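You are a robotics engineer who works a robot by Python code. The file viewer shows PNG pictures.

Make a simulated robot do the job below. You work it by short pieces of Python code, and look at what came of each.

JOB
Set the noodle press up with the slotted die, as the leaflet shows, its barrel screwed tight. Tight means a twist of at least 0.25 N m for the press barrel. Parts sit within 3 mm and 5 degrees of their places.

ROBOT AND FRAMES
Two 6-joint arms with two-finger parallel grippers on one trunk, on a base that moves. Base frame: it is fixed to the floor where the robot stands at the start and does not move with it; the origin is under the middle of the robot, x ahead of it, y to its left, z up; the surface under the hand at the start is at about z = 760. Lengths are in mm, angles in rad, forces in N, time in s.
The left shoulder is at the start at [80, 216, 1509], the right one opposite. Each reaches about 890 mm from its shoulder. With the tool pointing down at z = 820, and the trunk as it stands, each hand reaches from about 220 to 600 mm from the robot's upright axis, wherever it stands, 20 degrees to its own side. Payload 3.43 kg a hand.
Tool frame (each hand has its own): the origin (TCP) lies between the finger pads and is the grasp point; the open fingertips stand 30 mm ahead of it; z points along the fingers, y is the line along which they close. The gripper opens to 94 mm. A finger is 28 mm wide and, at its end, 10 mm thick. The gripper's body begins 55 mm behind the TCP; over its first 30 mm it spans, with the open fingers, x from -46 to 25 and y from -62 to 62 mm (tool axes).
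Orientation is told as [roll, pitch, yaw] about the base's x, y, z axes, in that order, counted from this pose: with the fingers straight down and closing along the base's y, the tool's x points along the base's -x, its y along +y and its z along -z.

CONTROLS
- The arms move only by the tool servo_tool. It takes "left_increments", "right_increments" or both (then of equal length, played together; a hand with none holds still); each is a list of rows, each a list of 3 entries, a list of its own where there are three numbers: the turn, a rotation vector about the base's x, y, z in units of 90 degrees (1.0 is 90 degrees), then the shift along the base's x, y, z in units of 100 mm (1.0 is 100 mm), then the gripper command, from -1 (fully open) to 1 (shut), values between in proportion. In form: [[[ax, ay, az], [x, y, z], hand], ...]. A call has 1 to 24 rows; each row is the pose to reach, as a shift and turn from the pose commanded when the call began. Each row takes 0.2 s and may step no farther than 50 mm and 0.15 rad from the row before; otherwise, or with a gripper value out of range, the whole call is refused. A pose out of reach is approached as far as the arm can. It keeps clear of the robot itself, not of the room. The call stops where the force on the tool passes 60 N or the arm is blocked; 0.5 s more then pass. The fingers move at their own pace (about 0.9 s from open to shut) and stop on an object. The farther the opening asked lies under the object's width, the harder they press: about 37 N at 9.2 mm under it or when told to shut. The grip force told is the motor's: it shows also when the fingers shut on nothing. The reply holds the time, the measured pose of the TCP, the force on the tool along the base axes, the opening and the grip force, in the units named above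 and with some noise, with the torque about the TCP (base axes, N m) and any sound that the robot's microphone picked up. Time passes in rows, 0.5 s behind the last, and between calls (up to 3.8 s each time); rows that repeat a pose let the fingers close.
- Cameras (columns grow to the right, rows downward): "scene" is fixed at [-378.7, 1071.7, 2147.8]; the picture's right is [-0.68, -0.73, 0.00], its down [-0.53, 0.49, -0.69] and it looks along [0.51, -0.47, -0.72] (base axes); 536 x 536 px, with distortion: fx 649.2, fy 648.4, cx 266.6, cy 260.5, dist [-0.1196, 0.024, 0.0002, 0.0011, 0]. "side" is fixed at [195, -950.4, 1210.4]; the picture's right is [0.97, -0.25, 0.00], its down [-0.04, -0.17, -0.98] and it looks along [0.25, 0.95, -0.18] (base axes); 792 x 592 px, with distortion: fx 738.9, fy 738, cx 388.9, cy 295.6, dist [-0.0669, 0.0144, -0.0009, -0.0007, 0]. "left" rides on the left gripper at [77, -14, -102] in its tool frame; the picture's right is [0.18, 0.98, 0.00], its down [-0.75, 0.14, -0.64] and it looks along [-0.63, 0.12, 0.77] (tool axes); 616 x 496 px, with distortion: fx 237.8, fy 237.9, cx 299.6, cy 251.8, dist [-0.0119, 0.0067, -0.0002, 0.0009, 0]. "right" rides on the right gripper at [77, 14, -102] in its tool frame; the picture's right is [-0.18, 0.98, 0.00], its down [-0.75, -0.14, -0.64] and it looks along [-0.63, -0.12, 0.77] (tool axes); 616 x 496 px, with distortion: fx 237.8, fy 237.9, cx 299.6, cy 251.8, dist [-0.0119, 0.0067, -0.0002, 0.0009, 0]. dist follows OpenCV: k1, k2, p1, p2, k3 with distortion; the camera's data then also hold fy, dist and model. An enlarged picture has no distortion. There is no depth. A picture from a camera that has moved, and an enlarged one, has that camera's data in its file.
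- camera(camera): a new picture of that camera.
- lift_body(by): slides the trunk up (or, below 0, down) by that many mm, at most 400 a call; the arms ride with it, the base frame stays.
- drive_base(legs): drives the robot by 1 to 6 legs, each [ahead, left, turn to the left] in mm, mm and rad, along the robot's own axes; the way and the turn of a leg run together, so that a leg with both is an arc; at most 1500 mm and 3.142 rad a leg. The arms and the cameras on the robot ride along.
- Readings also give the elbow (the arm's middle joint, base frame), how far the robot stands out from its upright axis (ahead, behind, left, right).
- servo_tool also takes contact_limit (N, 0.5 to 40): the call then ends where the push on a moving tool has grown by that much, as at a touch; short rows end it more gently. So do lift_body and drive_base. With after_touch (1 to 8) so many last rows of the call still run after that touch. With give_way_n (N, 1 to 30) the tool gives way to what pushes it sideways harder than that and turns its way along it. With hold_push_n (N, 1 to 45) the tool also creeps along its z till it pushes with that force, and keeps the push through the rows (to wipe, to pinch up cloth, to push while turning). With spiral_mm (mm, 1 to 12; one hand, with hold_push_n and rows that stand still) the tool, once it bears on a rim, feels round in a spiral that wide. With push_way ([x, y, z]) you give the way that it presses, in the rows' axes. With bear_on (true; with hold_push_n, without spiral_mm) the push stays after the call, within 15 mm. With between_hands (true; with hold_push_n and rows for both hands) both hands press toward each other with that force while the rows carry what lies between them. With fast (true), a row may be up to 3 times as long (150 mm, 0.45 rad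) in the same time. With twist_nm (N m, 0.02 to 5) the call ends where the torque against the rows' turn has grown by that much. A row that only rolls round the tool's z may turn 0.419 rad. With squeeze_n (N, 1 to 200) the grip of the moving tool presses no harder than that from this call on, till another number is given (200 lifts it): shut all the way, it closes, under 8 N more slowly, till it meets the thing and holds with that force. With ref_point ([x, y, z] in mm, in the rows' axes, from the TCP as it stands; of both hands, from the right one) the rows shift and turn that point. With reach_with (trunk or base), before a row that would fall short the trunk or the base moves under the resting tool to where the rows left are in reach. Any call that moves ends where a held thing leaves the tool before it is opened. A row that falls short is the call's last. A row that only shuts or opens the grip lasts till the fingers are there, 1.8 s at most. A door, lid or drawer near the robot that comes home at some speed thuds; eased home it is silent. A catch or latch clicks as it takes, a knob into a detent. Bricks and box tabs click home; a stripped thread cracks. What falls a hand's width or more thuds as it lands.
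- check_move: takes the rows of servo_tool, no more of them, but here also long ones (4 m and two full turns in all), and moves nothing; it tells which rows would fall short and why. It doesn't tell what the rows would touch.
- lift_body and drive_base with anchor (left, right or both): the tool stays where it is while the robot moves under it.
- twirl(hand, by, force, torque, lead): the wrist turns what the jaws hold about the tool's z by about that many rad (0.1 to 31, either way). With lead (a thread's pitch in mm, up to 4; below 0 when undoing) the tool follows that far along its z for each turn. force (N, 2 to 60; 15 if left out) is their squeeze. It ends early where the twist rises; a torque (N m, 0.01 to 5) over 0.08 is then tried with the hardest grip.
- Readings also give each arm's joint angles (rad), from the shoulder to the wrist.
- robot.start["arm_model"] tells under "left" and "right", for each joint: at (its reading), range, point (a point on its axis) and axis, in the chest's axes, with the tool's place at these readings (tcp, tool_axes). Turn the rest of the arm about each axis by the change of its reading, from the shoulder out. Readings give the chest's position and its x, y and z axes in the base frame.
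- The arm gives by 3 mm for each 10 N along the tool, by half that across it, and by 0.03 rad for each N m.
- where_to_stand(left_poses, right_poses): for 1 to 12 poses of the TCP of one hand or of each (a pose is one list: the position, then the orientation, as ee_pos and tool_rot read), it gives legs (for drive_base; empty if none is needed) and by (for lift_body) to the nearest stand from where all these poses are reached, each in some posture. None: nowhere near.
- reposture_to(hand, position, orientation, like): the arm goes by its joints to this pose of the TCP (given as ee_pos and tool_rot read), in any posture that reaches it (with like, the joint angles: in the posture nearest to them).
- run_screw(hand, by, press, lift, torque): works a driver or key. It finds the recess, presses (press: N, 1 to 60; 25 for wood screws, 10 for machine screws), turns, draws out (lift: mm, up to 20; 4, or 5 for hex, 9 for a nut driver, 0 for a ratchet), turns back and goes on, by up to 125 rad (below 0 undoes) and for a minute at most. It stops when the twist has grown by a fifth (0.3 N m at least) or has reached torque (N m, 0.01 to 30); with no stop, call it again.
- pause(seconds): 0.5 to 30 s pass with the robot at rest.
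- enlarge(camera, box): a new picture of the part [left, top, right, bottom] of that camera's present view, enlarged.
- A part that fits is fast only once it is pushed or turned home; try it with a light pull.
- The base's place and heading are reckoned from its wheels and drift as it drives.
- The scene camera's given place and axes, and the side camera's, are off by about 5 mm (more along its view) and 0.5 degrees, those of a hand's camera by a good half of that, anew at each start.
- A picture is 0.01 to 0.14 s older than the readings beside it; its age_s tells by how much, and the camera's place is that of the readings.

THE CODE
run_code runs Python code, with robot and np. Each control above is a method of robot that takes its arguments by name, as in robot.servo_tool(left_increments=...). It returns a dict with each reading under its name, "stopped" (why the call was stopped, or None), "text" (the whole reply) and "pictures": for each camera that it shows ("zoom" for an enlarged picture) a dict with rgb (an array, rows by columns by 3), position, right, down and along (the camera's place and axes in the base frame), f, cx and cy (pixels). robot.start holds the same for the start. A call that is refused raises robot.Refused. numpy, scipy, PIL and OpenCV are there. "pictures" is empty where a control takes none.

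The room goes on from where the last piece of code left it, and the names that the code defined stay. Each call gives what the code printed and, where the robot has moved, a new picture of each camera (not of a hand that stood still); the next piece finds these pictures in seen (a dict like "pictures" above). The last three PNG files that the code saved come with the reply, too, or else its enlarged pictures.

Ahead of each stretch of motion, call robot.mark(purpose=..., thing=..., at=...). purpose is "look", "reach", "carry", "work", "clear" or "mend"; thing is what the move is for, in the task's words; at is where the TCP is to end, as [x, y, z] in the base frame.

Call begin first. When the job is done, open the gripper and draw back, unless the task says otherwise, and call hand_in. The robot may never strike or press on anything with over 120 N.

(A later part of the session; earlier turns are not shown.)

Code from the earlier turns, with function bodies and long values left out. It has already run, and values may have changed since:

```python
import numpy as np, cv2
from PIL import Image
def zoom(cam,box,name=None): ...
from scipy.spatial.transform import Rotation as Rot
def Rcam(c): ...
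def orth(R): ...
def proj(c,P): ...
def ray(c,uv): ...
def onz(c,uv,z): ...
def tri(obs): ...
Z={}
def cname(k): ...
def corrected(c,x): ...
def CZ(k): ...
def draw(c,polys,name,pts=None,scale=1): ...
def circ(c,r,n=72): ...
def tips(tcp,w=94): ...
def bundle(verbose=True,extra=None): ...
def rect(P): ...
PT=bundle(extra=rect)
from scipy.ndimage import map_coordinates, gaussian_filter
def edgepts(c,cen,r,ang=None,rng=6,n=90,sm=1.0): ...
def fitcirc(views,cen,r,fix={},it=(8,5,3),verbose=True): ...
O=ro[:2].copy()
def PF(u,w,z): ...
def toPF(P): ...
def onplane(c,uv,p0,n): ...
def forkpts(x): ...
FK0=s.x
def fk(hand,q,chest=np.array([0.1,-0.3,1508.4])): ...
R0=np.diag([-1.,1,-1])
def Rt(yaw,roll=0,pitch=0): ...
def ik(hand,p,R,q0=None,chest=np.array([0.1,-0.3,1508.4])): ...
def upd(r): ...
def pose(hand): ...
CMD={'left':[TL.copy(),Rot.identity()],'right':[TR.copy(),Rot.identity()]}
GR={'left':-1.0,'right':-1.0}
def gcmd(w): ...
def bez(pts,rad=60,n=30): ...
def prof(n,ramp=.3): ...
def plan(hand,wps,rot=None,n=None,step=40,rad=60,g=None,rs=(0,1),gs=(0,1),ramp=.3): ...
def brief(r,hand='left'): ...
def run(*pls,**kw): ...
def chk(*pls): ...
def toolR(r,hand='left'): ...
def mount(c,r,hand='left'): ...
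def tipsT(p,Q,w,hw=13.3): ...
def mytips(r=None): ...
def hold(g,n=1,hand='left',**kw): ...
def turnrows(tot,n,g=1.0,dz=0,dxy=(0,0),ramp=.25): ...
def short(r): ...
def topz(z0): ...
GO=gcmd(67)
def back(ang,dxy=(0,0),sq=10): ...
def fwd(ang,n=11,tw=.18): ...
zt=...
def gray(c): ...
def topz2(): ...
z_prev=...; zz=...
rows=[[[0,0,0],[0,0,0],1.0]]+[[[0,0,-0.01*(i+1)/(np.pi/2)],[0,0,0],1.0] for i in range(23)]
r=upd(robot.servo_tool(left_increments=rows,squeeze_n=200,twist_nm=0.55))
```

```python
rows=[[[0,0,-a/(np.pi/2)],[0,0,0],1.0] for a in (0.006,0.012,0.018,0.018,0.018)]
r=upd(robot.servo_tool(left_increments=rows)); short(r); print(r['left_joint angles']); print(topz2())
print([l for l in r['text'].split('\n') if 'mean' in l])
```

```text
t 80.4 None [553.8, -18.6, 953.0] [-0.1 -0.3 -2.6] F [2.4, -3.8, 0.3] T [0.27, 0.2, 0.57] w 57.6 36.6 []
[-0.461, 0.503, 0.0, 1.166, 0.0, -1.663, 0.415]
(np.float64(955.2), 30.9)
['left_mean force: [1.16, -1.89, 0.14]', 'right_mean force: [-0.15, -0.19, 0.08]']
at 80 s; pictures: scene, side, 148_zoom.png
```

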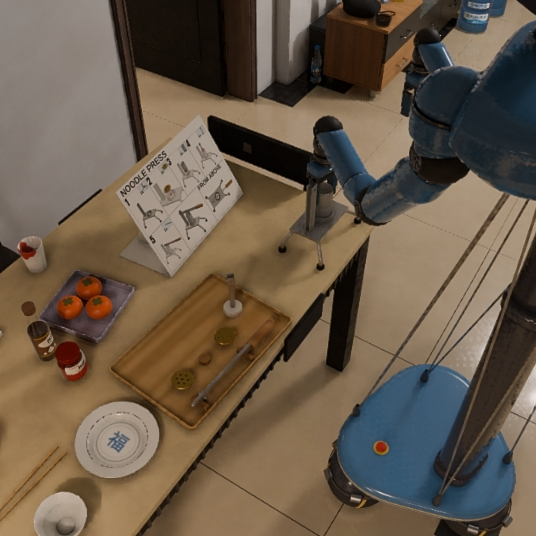

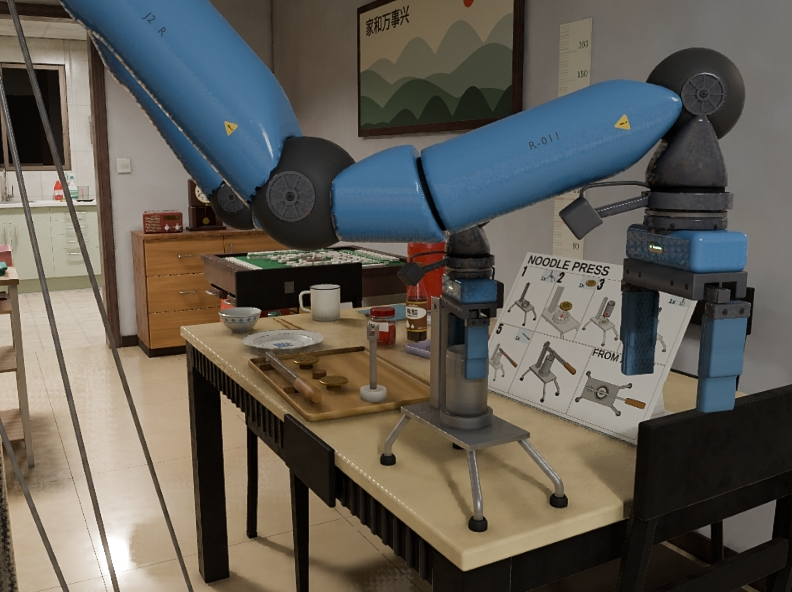

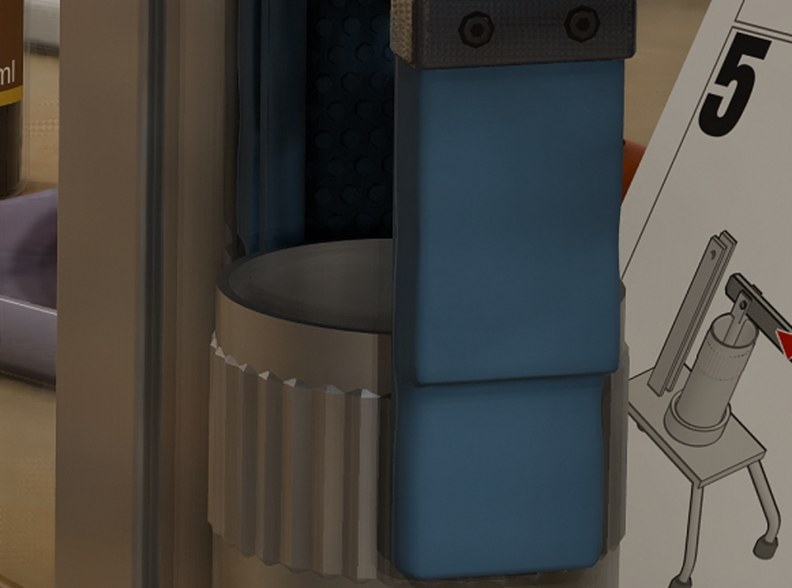

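```python
Z['C14']=zoom('scene',[298,168,338,208],'a.png'); Z['L14']=zoom('left',[430,270,590,400],'b.png'); Z['S14']=zoom('side',[420,275,490,330],'c.png')
```

```text
at 80 s; pictures: a.png, b.png, c.png
```

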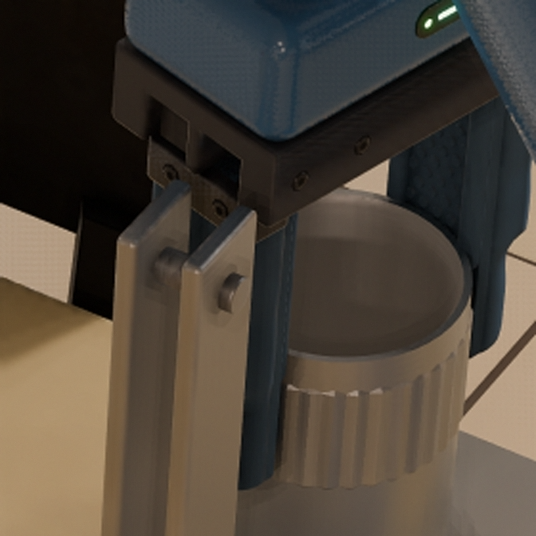

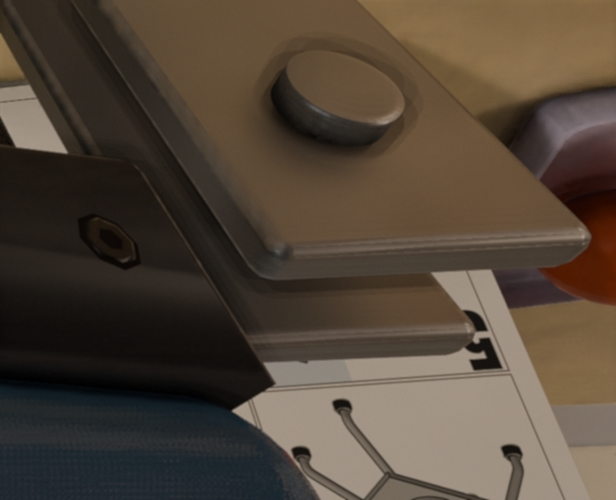

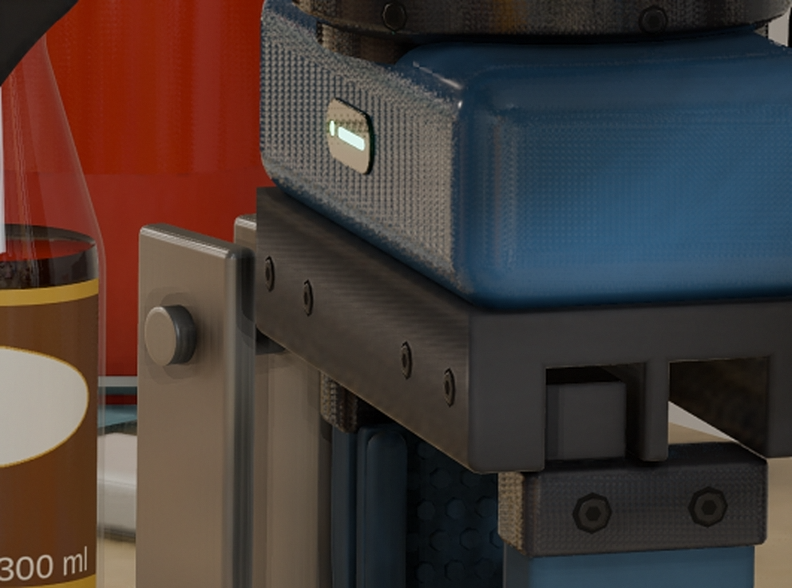

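```python
robot.mark(purpose='work',thing='press barrel',at=[554,-19,962])
u=0.018/(np.pi/2)
rows=[[[0,0,u],[0,0,0],1.0],[[0,0,u],[0,0,0],GO],[[0,0,u],[0,0,.05],GO],[[0,0,u],[0,0,.09],GO],[[0,0,u],[0,0,.09],1.0]]
r=upd(robot.servo_tool(left_increments=rows)); short(r)
rows=[[[0,0,-a/(np.pi/2)],[0,0,0],1.0] for a in (0.006,0.012,0.017,0.017,0.017)]
r=upd(robot.servo_tool(left_increments=rows)); short(r); print(r['left_joint angles']); print(topz2())
print([l for l in r['text'].split('\n') if 'mean' in l])
```

```text
t 82.9 None [554.5, -18.5, 960.8] [-0.1 -0.3 -2.6] F [0.4, -1.7, 0.6] T [0.0, -0.02, 0.0] w 57.2 37.2 []
t 84.0 None [554.5, -18.5, 960.8] [-0.1 -0.3 -2.6] F [0.6, -2.5, 0.0] T [-0.07, -0.1, 0.53] w 57.2 36.9 []
[-0.459, 0.504, 0.0, 1.192, 0.0, -1.689, 0.414]
(np.float64(955.2), 30.0)
['left_mean force: [0.75, -2.51, 0.02]', 'right_mean force: [0.52, 0.21, -0.56]']
at 84 s; pictures: scene, left, side, 155_zoom.png
```

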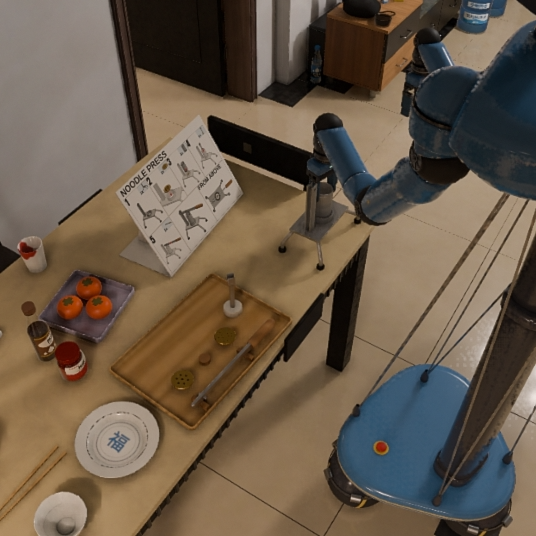

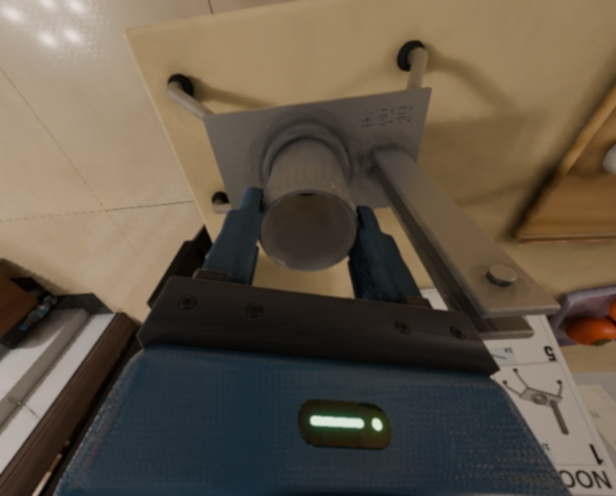

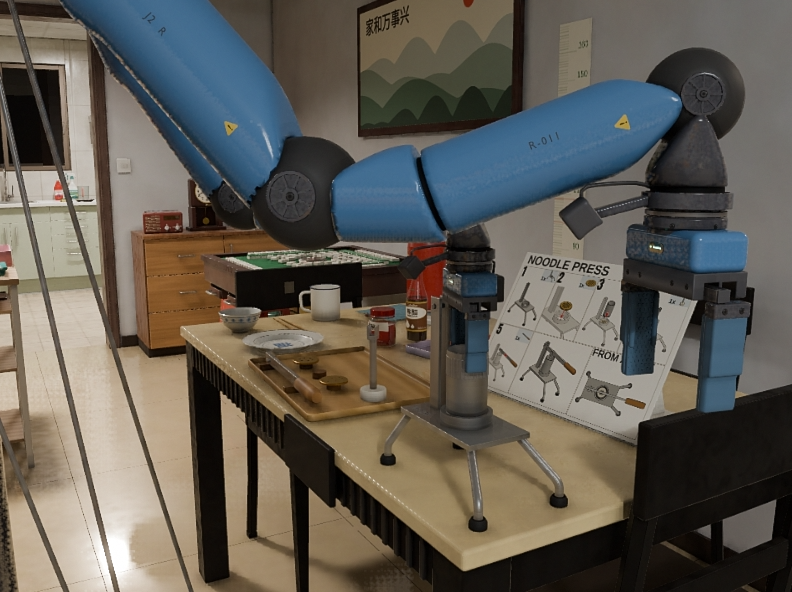

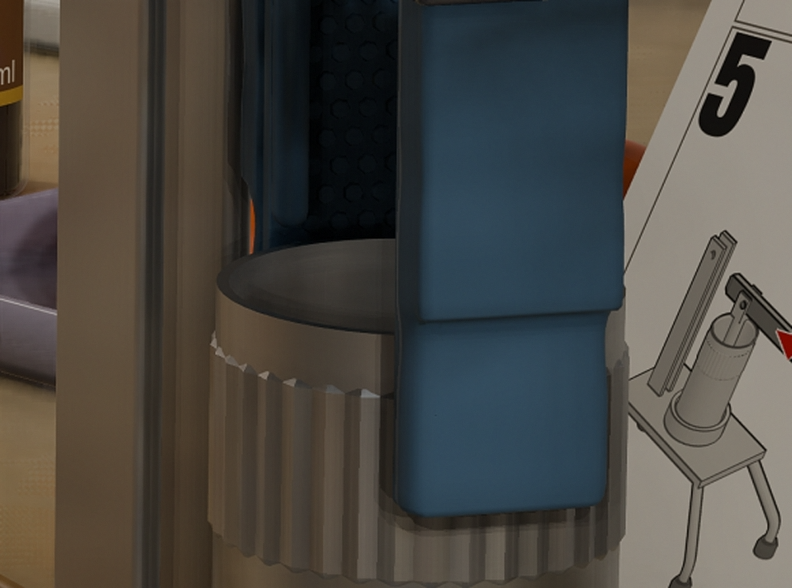

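```python
robot.mark(purpose='clear',thing='press barrel',at=[554,-19,1006])
u=0.017/(np.pi/2)
r=upd(robot.servo_tool(left_increments=[[[0,0,u],[0,0,0],1.0],[[0,0,u],[0,0,0],GO]])); short(r); GR['left']=GO
r=upd(robot.lift_body(by=45)); brief(r)
CMD['left']=[np.array(r['left_ee_pos'],float),Rot.from_euler('xyz',r['left_tool_rot'])]
PL=np.array([511.7,367.4,908.0])
p=plan('left',[PF(0,0,1068),PF(130,0,1068),[PL[0],PL[1],1010],[PL[0],PL[1],955]],rot=62.6,g=gcmd(45),gs=(.2,.8),step=45,rad=[35,100,55],ramp=.25)
print(len(p['rows'])); print(np.array([toPF(a) for a in p['pos'][:7]]))
c=robot.check_move(left_increments=p['rows']); print(c['text'])
```

```text
t 85.1 None [553.8, -18.8, 962.6] [-0.1 -0.3 -2.6] F [0.8, 0.3, 0.3] T [0.0, -0.02, 0.02] w 67.2 0.0 []
t 86.2 stopped: None | pos [553.8, -19.3, 1006.7] rot [-0.11 -0.29 -2.64] F [-0.6, -0.2, 0.6] T [0.02, -0.01, 0.0] w 67.2 gf 0.1 chest [0.8, -0.9, 1507.3]
   cmd [554.5 -20.6 959.5] fk [ 553.3  -20.2 1005.9] q [-0.461, 0.503, 0.0, 1.194, 0.0, -1.691, 0.414] base [-0.7, -0.3, -0.003]
14
[[   0.3   -0.2 1016. ]
 [   0.8   -0.1 1042.1]
 [  25.2   -0.  1067.2]
 [  67.2    0.  1068. ]
 [ 109.2    2.  1065.8]
 [ 150.9    6.8 1060.7]
 [ 191.9   13.5 1053.5]]
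every row is in reach
at 86 s; pictures: scene, right, left, side
```

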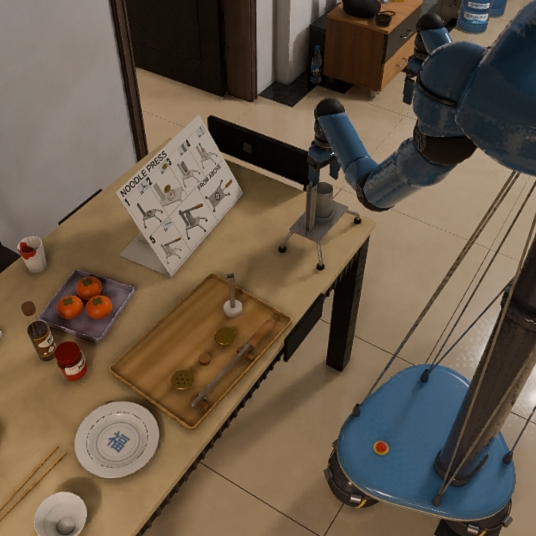

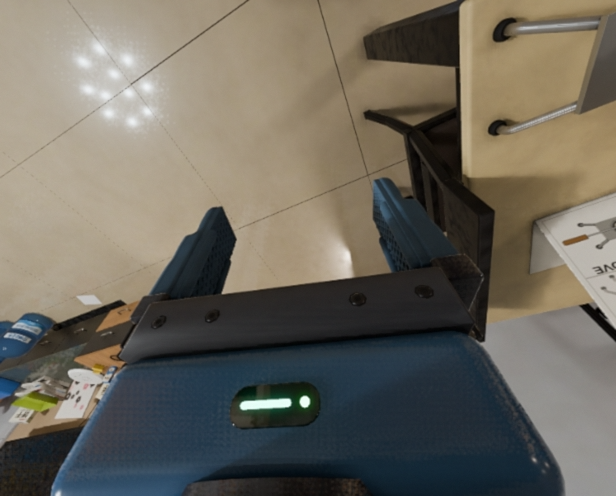

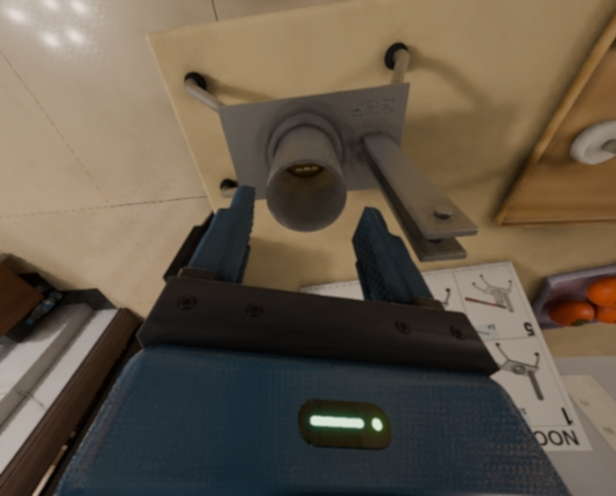

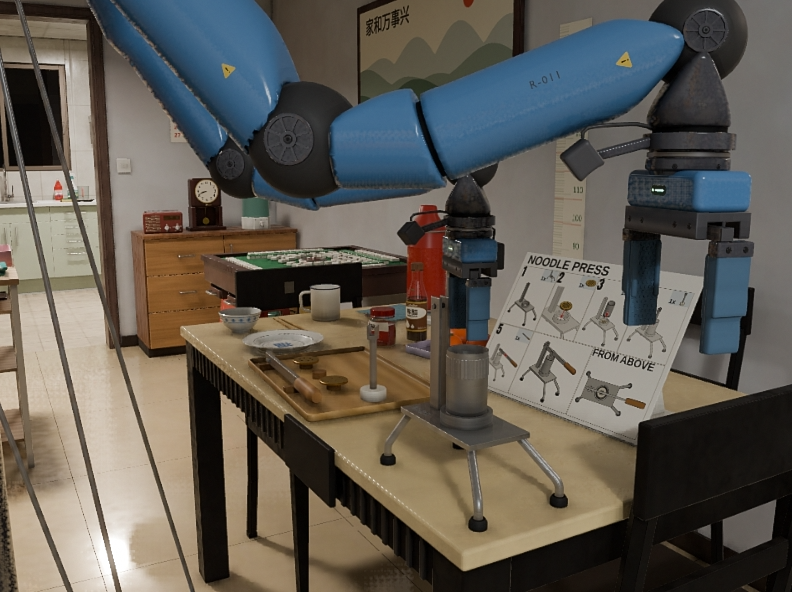

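```python
Z['L15']=zoom('left',[240,105,380,245]); Z['S15']=zoom('side',[415,320,520,435]); Z['C15']=zoom('scene',[298,172,348,232])
cl,cs,cc=CZ('L15'),CZ('S15'),CZ('C15')
bt=fitcirc([(cs,None),(cc,None)],[*O,955.3],28.8,it=(3,2))
ref=[circ([*O,955.3],28.8),circ([*O,955.3],27.2),circ([*O,867.6],36.7),np.array([PT[k] for k in 'ABCDA'])]
draw(cl,ref,'a.png',scale=1.3); draw(cs,ref,'b.png',scale=1.3)
robot.mark(purpose='reach',thing='plunger',at=[512,367,908])
p=plan('left',[PF(0,0,1080),PF(130,5,1072),[PL[0],PL[1],1010],[PL[0],PL[1],955]],rot=62.6,g=gcmd(45),gs=(.2,.8),step=42,rad=[28,100,55],ramp=.28)
print(np.array([toPF(a) for a in p['pos'][:6]]))
c=robot.check_move(left_increments=p['rows']); print(c['text'])
if c['text'].startswith('every'):
    r=run(p)
    Z['L16']=zoom('left',[250,130,370,250]); Z['S16']=zoom('side',[340,290,410,350])
    F=forkpts(FK0); box=[np.array([F(*k,1) for k in [(-1,-1),(1,-1),(1,1),(-1,1),(-1,-1)]])]
    a=draw(CZ('L16'),box+mytips()+[circ([511.5,367.8,785.5],25.2)],None,scale=1.3); b=draw(CZ('S16'),box+mytips(),None)
    Image.fromarray(np.hstack([a,cv2.resize(b,(int(b.shape[1]*a.shape[0]/b.shape[0]),a.shape[0]))])).save('c.png')
```

```text
[553.99 -19.13 955.23  28.88] med px 0.19
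[[   0.3   -0.2 1014.4]
 [   0.2   -0.2 1036.5]
 [   4.2    0.1 1069.2]
 [  41.2    1.6 1077.5]
 [  82.8    3.4 1074.6]
 [ 124.     7.3 1069.4]]
every row is in reach
t 89.5 stopped: None | pos [511.3, 369.0, 954.8] rot [ 0.11 -0.23 62.74] F [-0.4, 0.2, -0.7] T [0.01, -0.02, 0.0] w 45.1 gf 0.0 chest [0.3, -0.8, 1507.4]
   cmd [511.7 367.4 955. ] fk [511.6 367.7 954.9] q [0.339, 0.286, 0.0, 1.368, -0.003, -1.651, 0.757] base [-0.7, -0.3, -0.003]
    ["left joints allow a turn about the tool's z of: [3.665, -2.094]"]
at 90 s; pictures: scene, left, side, a.png, b.png, c.png
```

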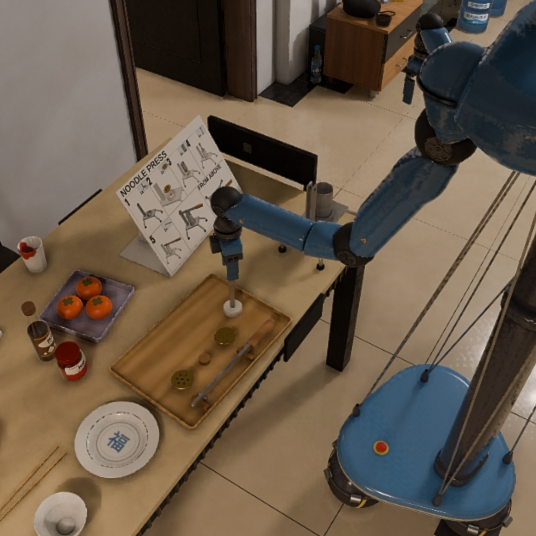

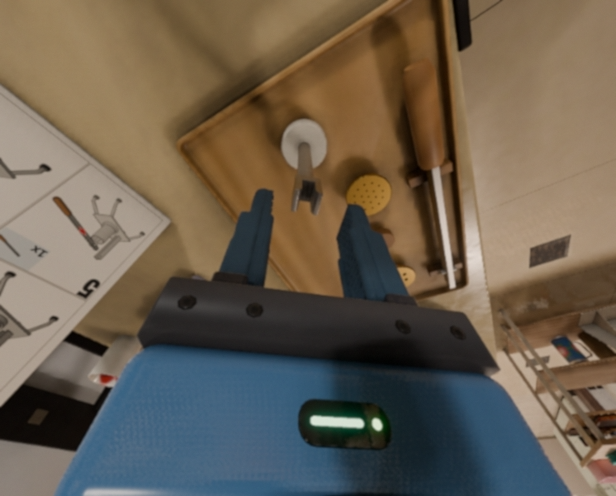

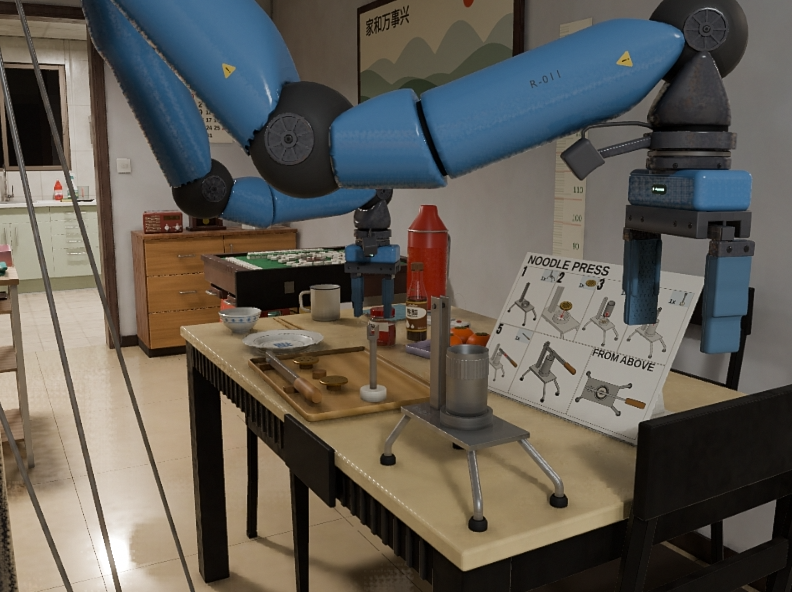

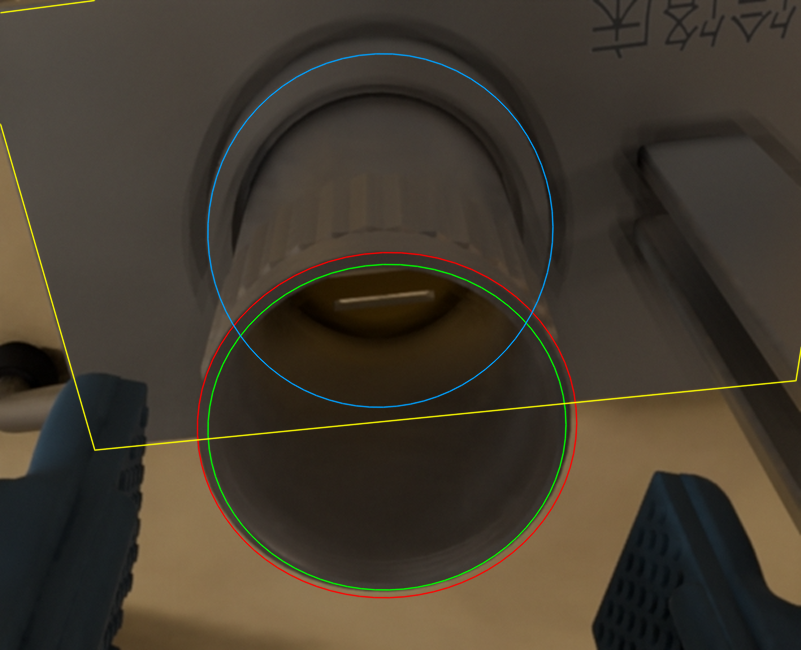

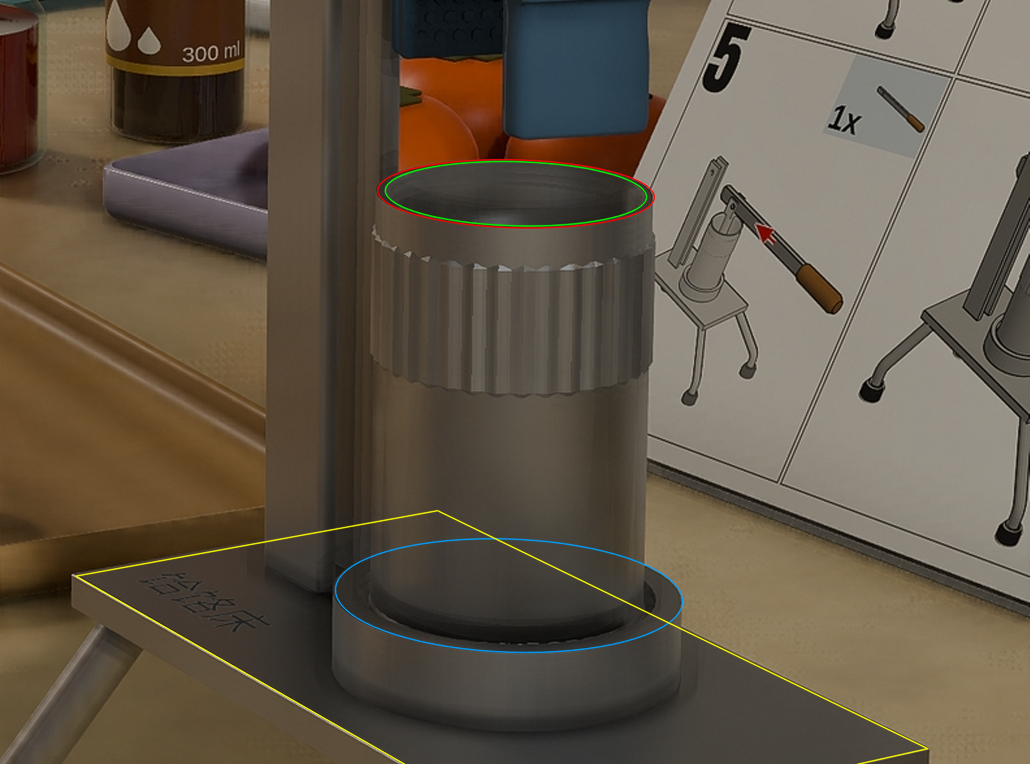

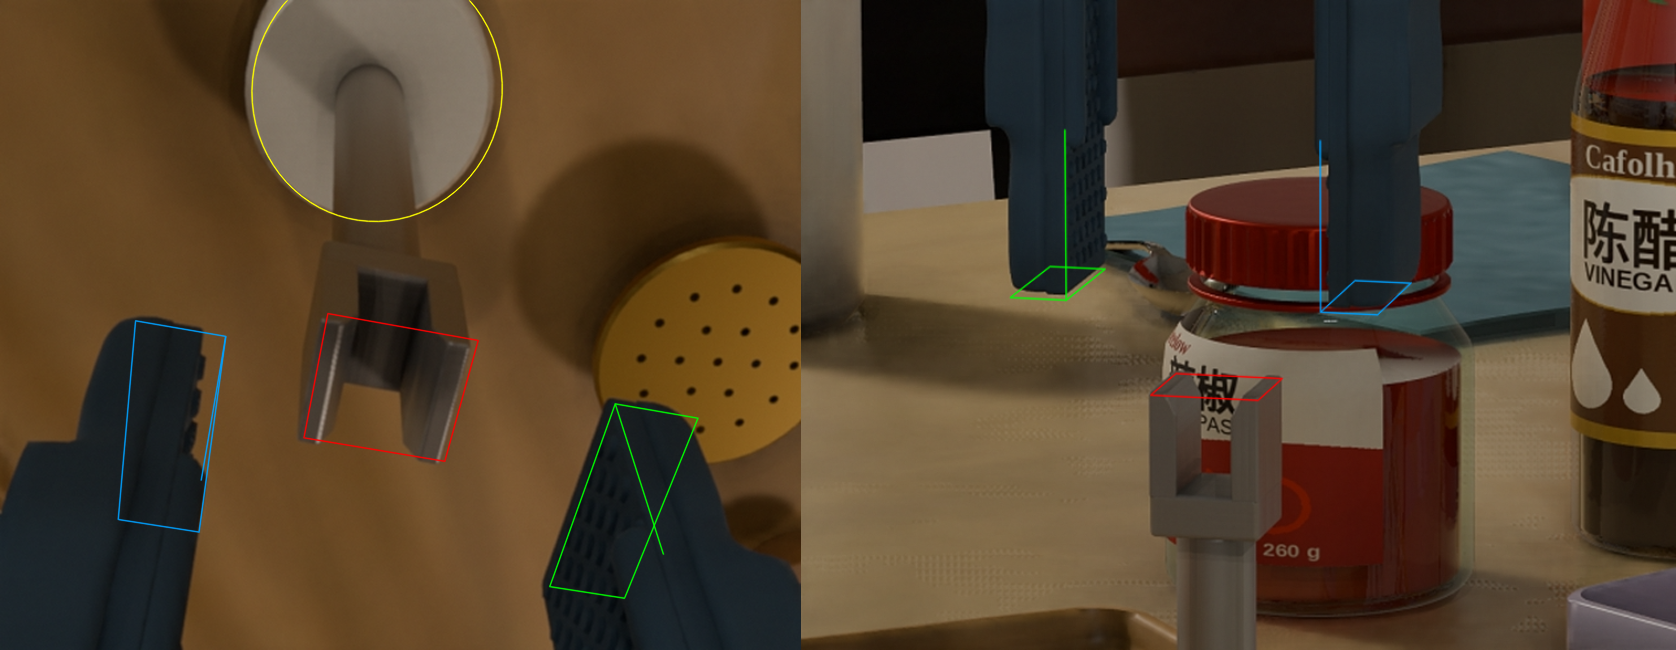

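```python
robot.mark(purpose='reach',thing='plunger',at=[512,367,906])
p=plan('left',[[511.9,367.1,906]],n=4,g=gcmd(32))
p['rows'].append([p['rows'][-1][0],p['rows'][-1][1],1.0]); p['g']=1.0
r=run(p)
zg=r['left_ee_pos'][2]
Z['S17']=zoom('side',[340,310,410,410]); draw(CZ('S17'),mytips(),'a.png')
p=plan('left',[[513,365,985],[590,200,1065],PF(30,85,1110),PF(0,0,1110),PF(0,0,1104)+[0,.2,0]],rot=104.2,n=24,rad=[60,100,55,6],ramp=.25)
P=p['pos']; print(np.linalg.norm(np.diff(P,axis=0),axis=1).max(),'post',np.linalg.norm(P[:,:2]-PF(70,0,0)[:2],axis=1).min())
print(np.array([toPF(a) for a in P[[0,1,2,3,-9,-8,-7,-6,-5,-4,-3,-2,-1]]]))
c=robot.check_move(left_increments=p['rows']); print(c['text'])
print([float(ik('left',a,b.as_matrix()@R0)[0][5]) for a,b in zip(p['pos'],p['rots'])])
```

```text
t 96.2 stopped: None | pos [510.5, 368.1, 905.4] rot [-0.11 -0.23 62.85] F [-0.5, -0.3, 1.1] T [0.01, -0.02, -0.03] w 20.3 gf 36.9 chest [0.3, -0.6, 1507.4]
   cmd [511.9 367.1 906. ] fk [511.2 367.6 905.7] q [0.34, 0.302, 0.0, 1.19, 0.0, -1.489, 0.756] base [-0.7, -0.3, -0.003]
    ["left joints allow a turn about the tool's z of: [3.665, -2.094]"]
26.81690985077311 post 66.07798777402664
[[ 385.1   53.9  909.5]
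 [ 384.8   54.   919.7]
 [ 383.9   54.2  936. ]
 [ 379.3   55.1  956.6]
 [ 101.6   86.5 1091.5]
 [  75.7   85.7 1098.2]
 [  50.3   80.1 1104.3]
 [  28.7   65.7 1108.6]
 [  15.9   44.8 1110. ]
 [   8.8   24.8 1110. ]
 [   3.3    9.5 1110. ]
 [   0.3    0.7 1107.4]
 [   0.2    0.  1104. ]]
every row is in reach
[-1.5, -1.535, -1.589, -1.655, -1.721, -1.774, -1.807, -1.831, -1.852, -1.87, -1.884, -1.895, -1.902, -1.906, -1.905, -1.901, -1.892, -1.889, -1.902, -1.929, -1.956, -1.974, -1.978, -1.969]
at 97 s; pictures: scene, left, side, a.png
```

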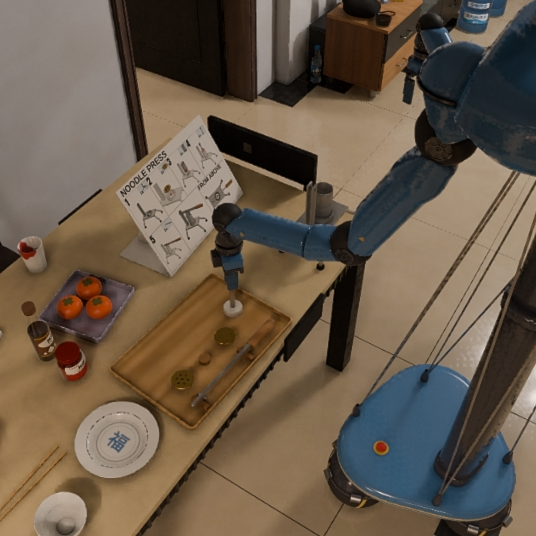

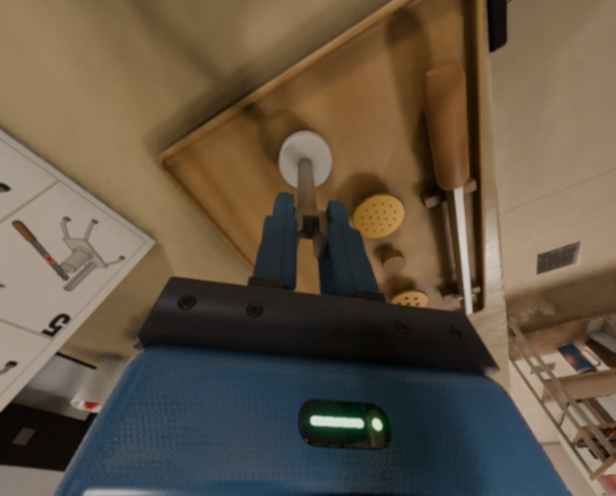

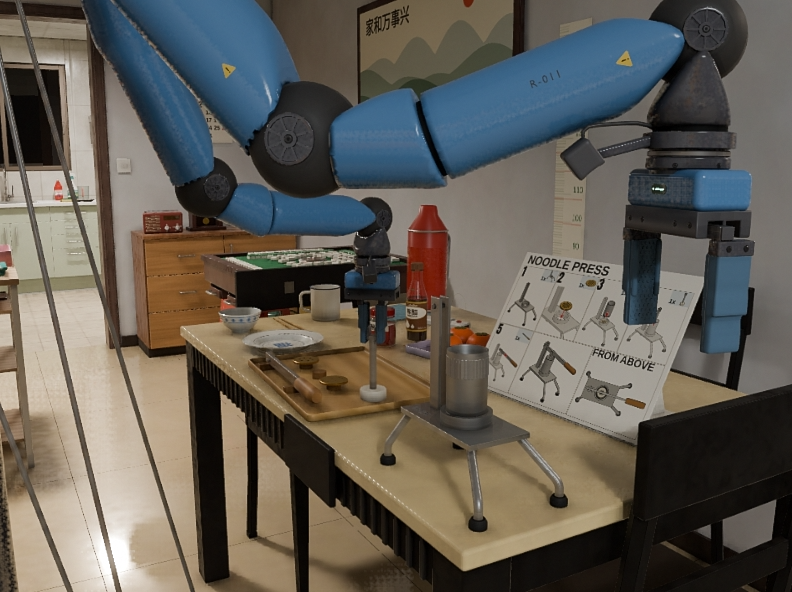

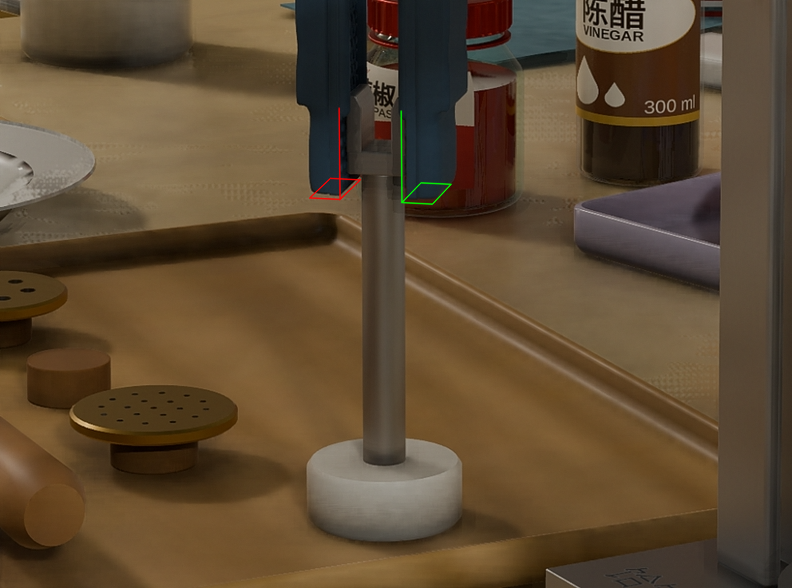

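```python
zoom('side',[353,312,395,344],'a.png'); zoom('left',[265,185,355,270],'b.png');
```

```text
at 99 s; pictures: a.png, b.png
```

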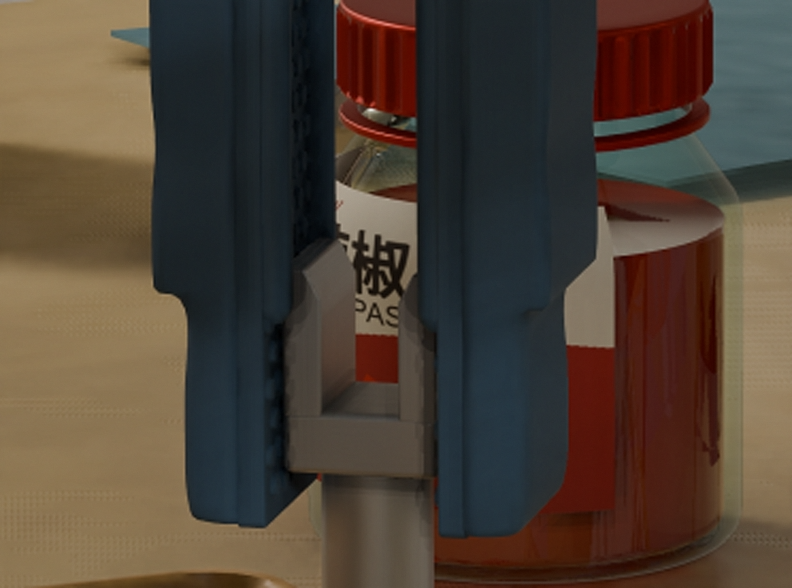

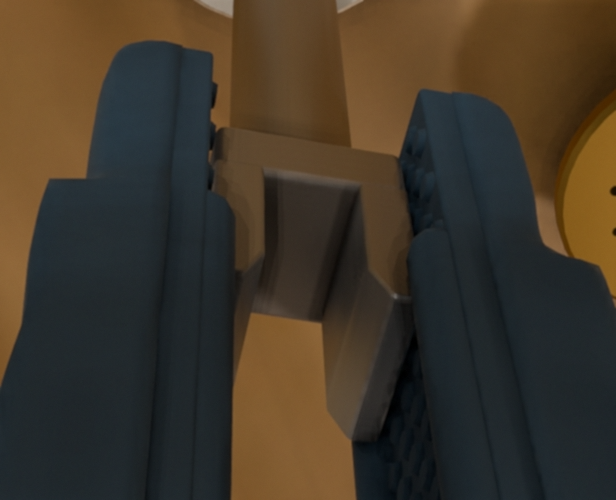

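```python
robot.mark(purpose='carry',thing='plunger',at=[554,-19,995])
p=plan('left',[[513,365,985],[590,200,1065],PF(30,85,1110),PF(0,0,1110),PF(0,0,1104)+[0,.2,0]],rot=104.2,n=20,rad=[60,100,55,6],ramp=.3)
r=run(p)
Z['S18']=zoom('side',[420,235,520,365]); Z['L18']=zoom('left',[250,110,370,250]); Z['C18']=zoom('scene',[300,155,350,205])
cs,cl,cc=CZ('S18'),CZ('L18'),CZ('C18'); zt=r['left_ee_pos'][2]; B0=np.array([554.0,-19.3])
polys=[circ([*B0,955.3],28.8),circ([*B0,955.3],27.2),circ([*B0,zt-140],25.2),circ([*B0,zt-120.2],25.2)]
draw(cs,polys,'a.png',scale=1.5);draw(cl,polys,'b.png',scale=1.5);draw(cc,polys,'c.png',scale=1.5);
```

```text
t 103.5 stopped: None | pos [553.6, -19.8, 1103.9] rot [ -0.11   0.06 104.16] F [0.1, 0.2, -2.1] T [0.02, 0.04, 0.01] w 20.3 gf 36.7 chest [0.5, -0.9, 1507.4]
   cmd [ 554.1  -19.4 1104. ] fk [ 553.9  -20.9 1103.6] q [-0.461, 0.552, 0.0, 1.421, 0.002, -1.969, 2.279] base [-0.7, -0.3, -0.003]
    ["left joints allow a turn about the tool's z of: [5.236, -0.698]"]
at 104 s; pictures: scene, left, side, a.png, b.png, c.png
```

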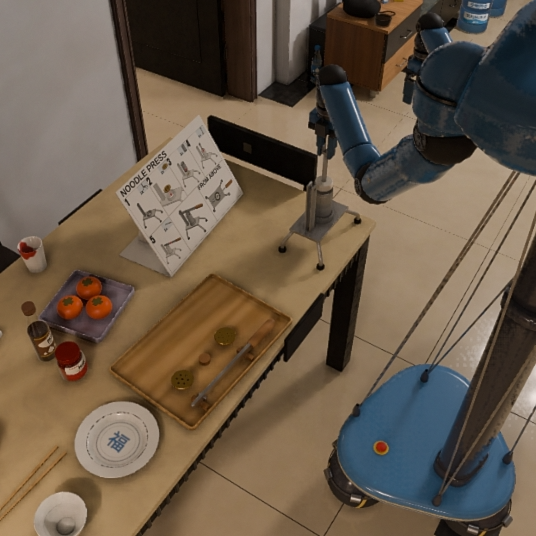

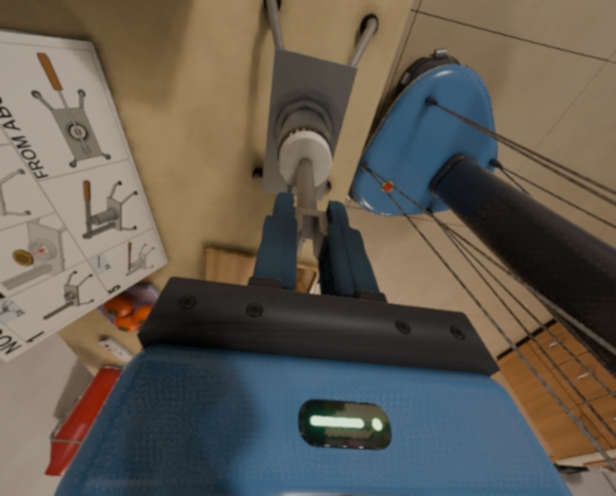

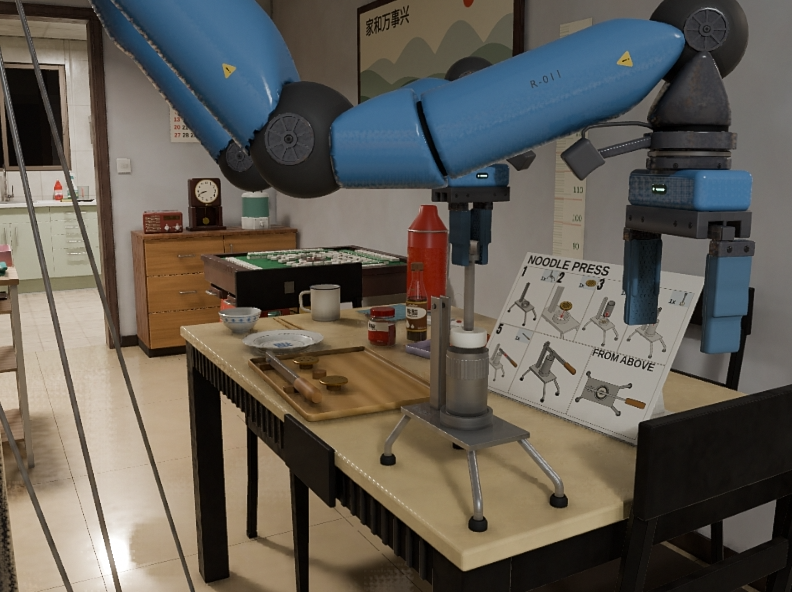

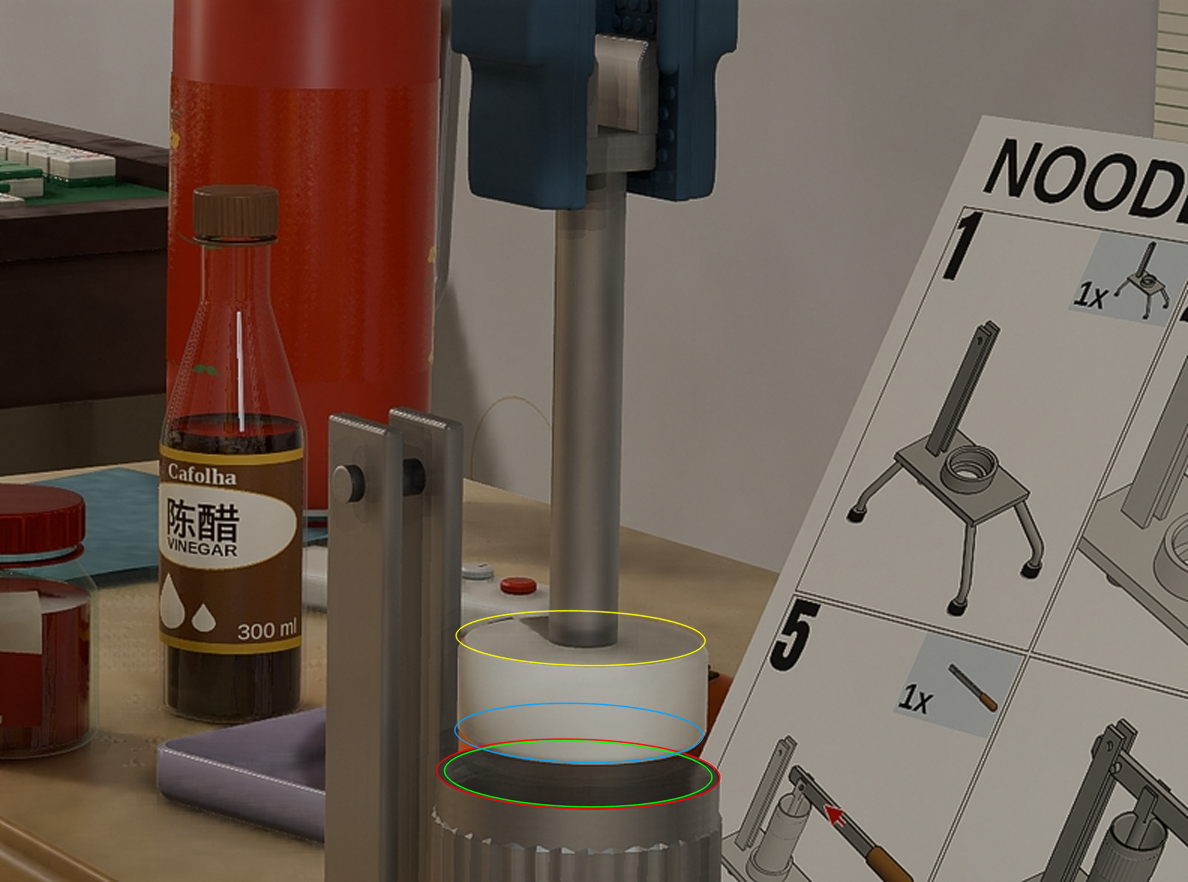

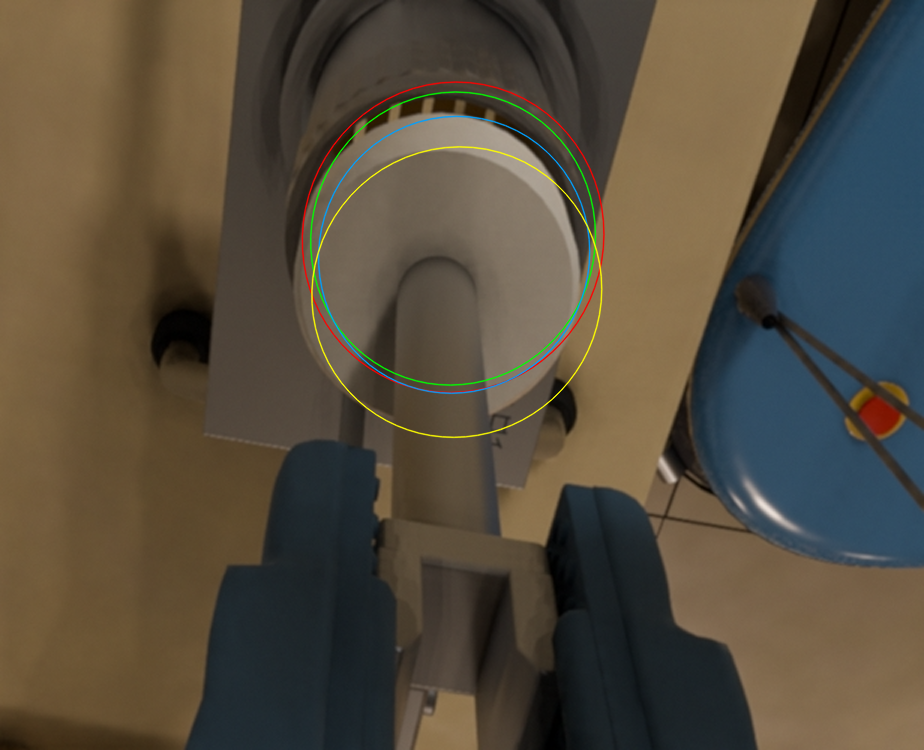

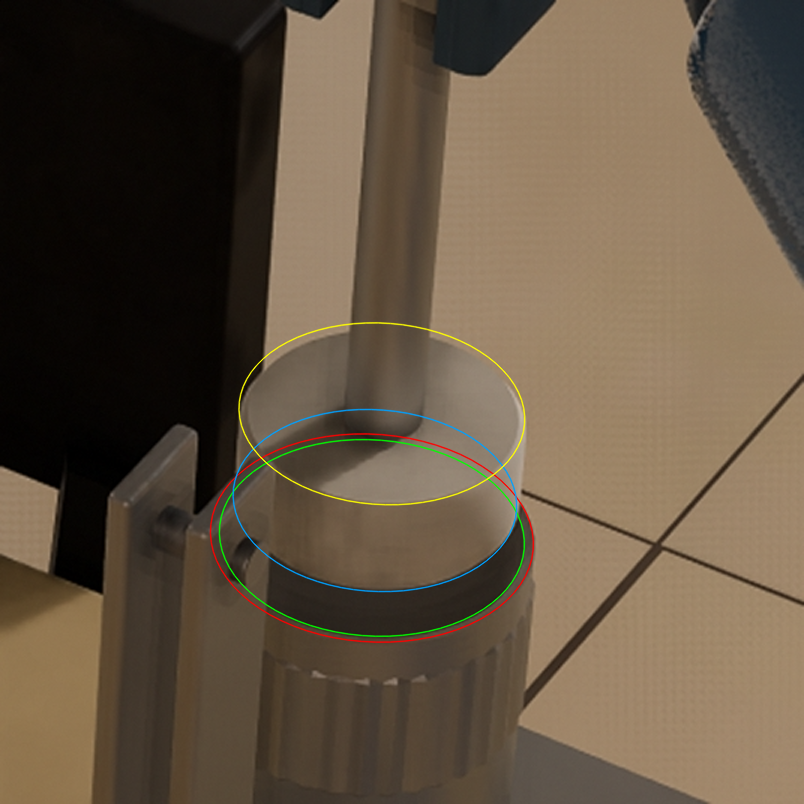

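```python
robot.mark(purpose='carry',thing='plunger',at=[554,-19,995])
p0=CMD['left'][0].copy()
ds=[4,10,18,30,45,60,75,90,100,105,108,110,111.5]
rows=[[[0,0,0],[-0.004,0.004,-d/100],1.0] for d in ds]
r=upd(robot.servo_tool(left_increments=rows,contact_limit=6))
CMD['left'][0]=np.array([p0[0]-.4,p0[1]+.4,r['left_ee_pos'][2]]); brief(r)
Z['S19']=zoom('side',[420,280,520,365],'a.png'); Z['L19']=zoom('left',[240,140,380,300],'b.png')
```

```text
t 109.3 stopped: stopped in row 13 (left hand): the force on the tool changed by as much as was asked; the commanded pose now lies on the row's line, as far along as the tool got | pos [553.9, -18.9, 996.1] rot [  0.     0.06 104.11] F [0.1, 1.0, 0.6] T [0.12, 0.0, -0.05] w 20.3 gf 37.5 chest [0.3, -0.7, 1507.3]
   cmd [553.7 -19.  996.1] fk [553.6 -19.  995.3] q [-0.459, 0.508, 0.0, 1.152, 0.0, -1.66, 2.278] base [-0.7, -0.3, -0.003]
    ["left joints allow a turn about the tool's z of: [5.236, -0.698]", "stopped in row 13 (left hand): the force on the tool changed by as much as was asked; the commanded pose now lies on the row's line, as far along as the tool got"]
at 110 s; pictures: scene, left, side, a.png, b.png
```

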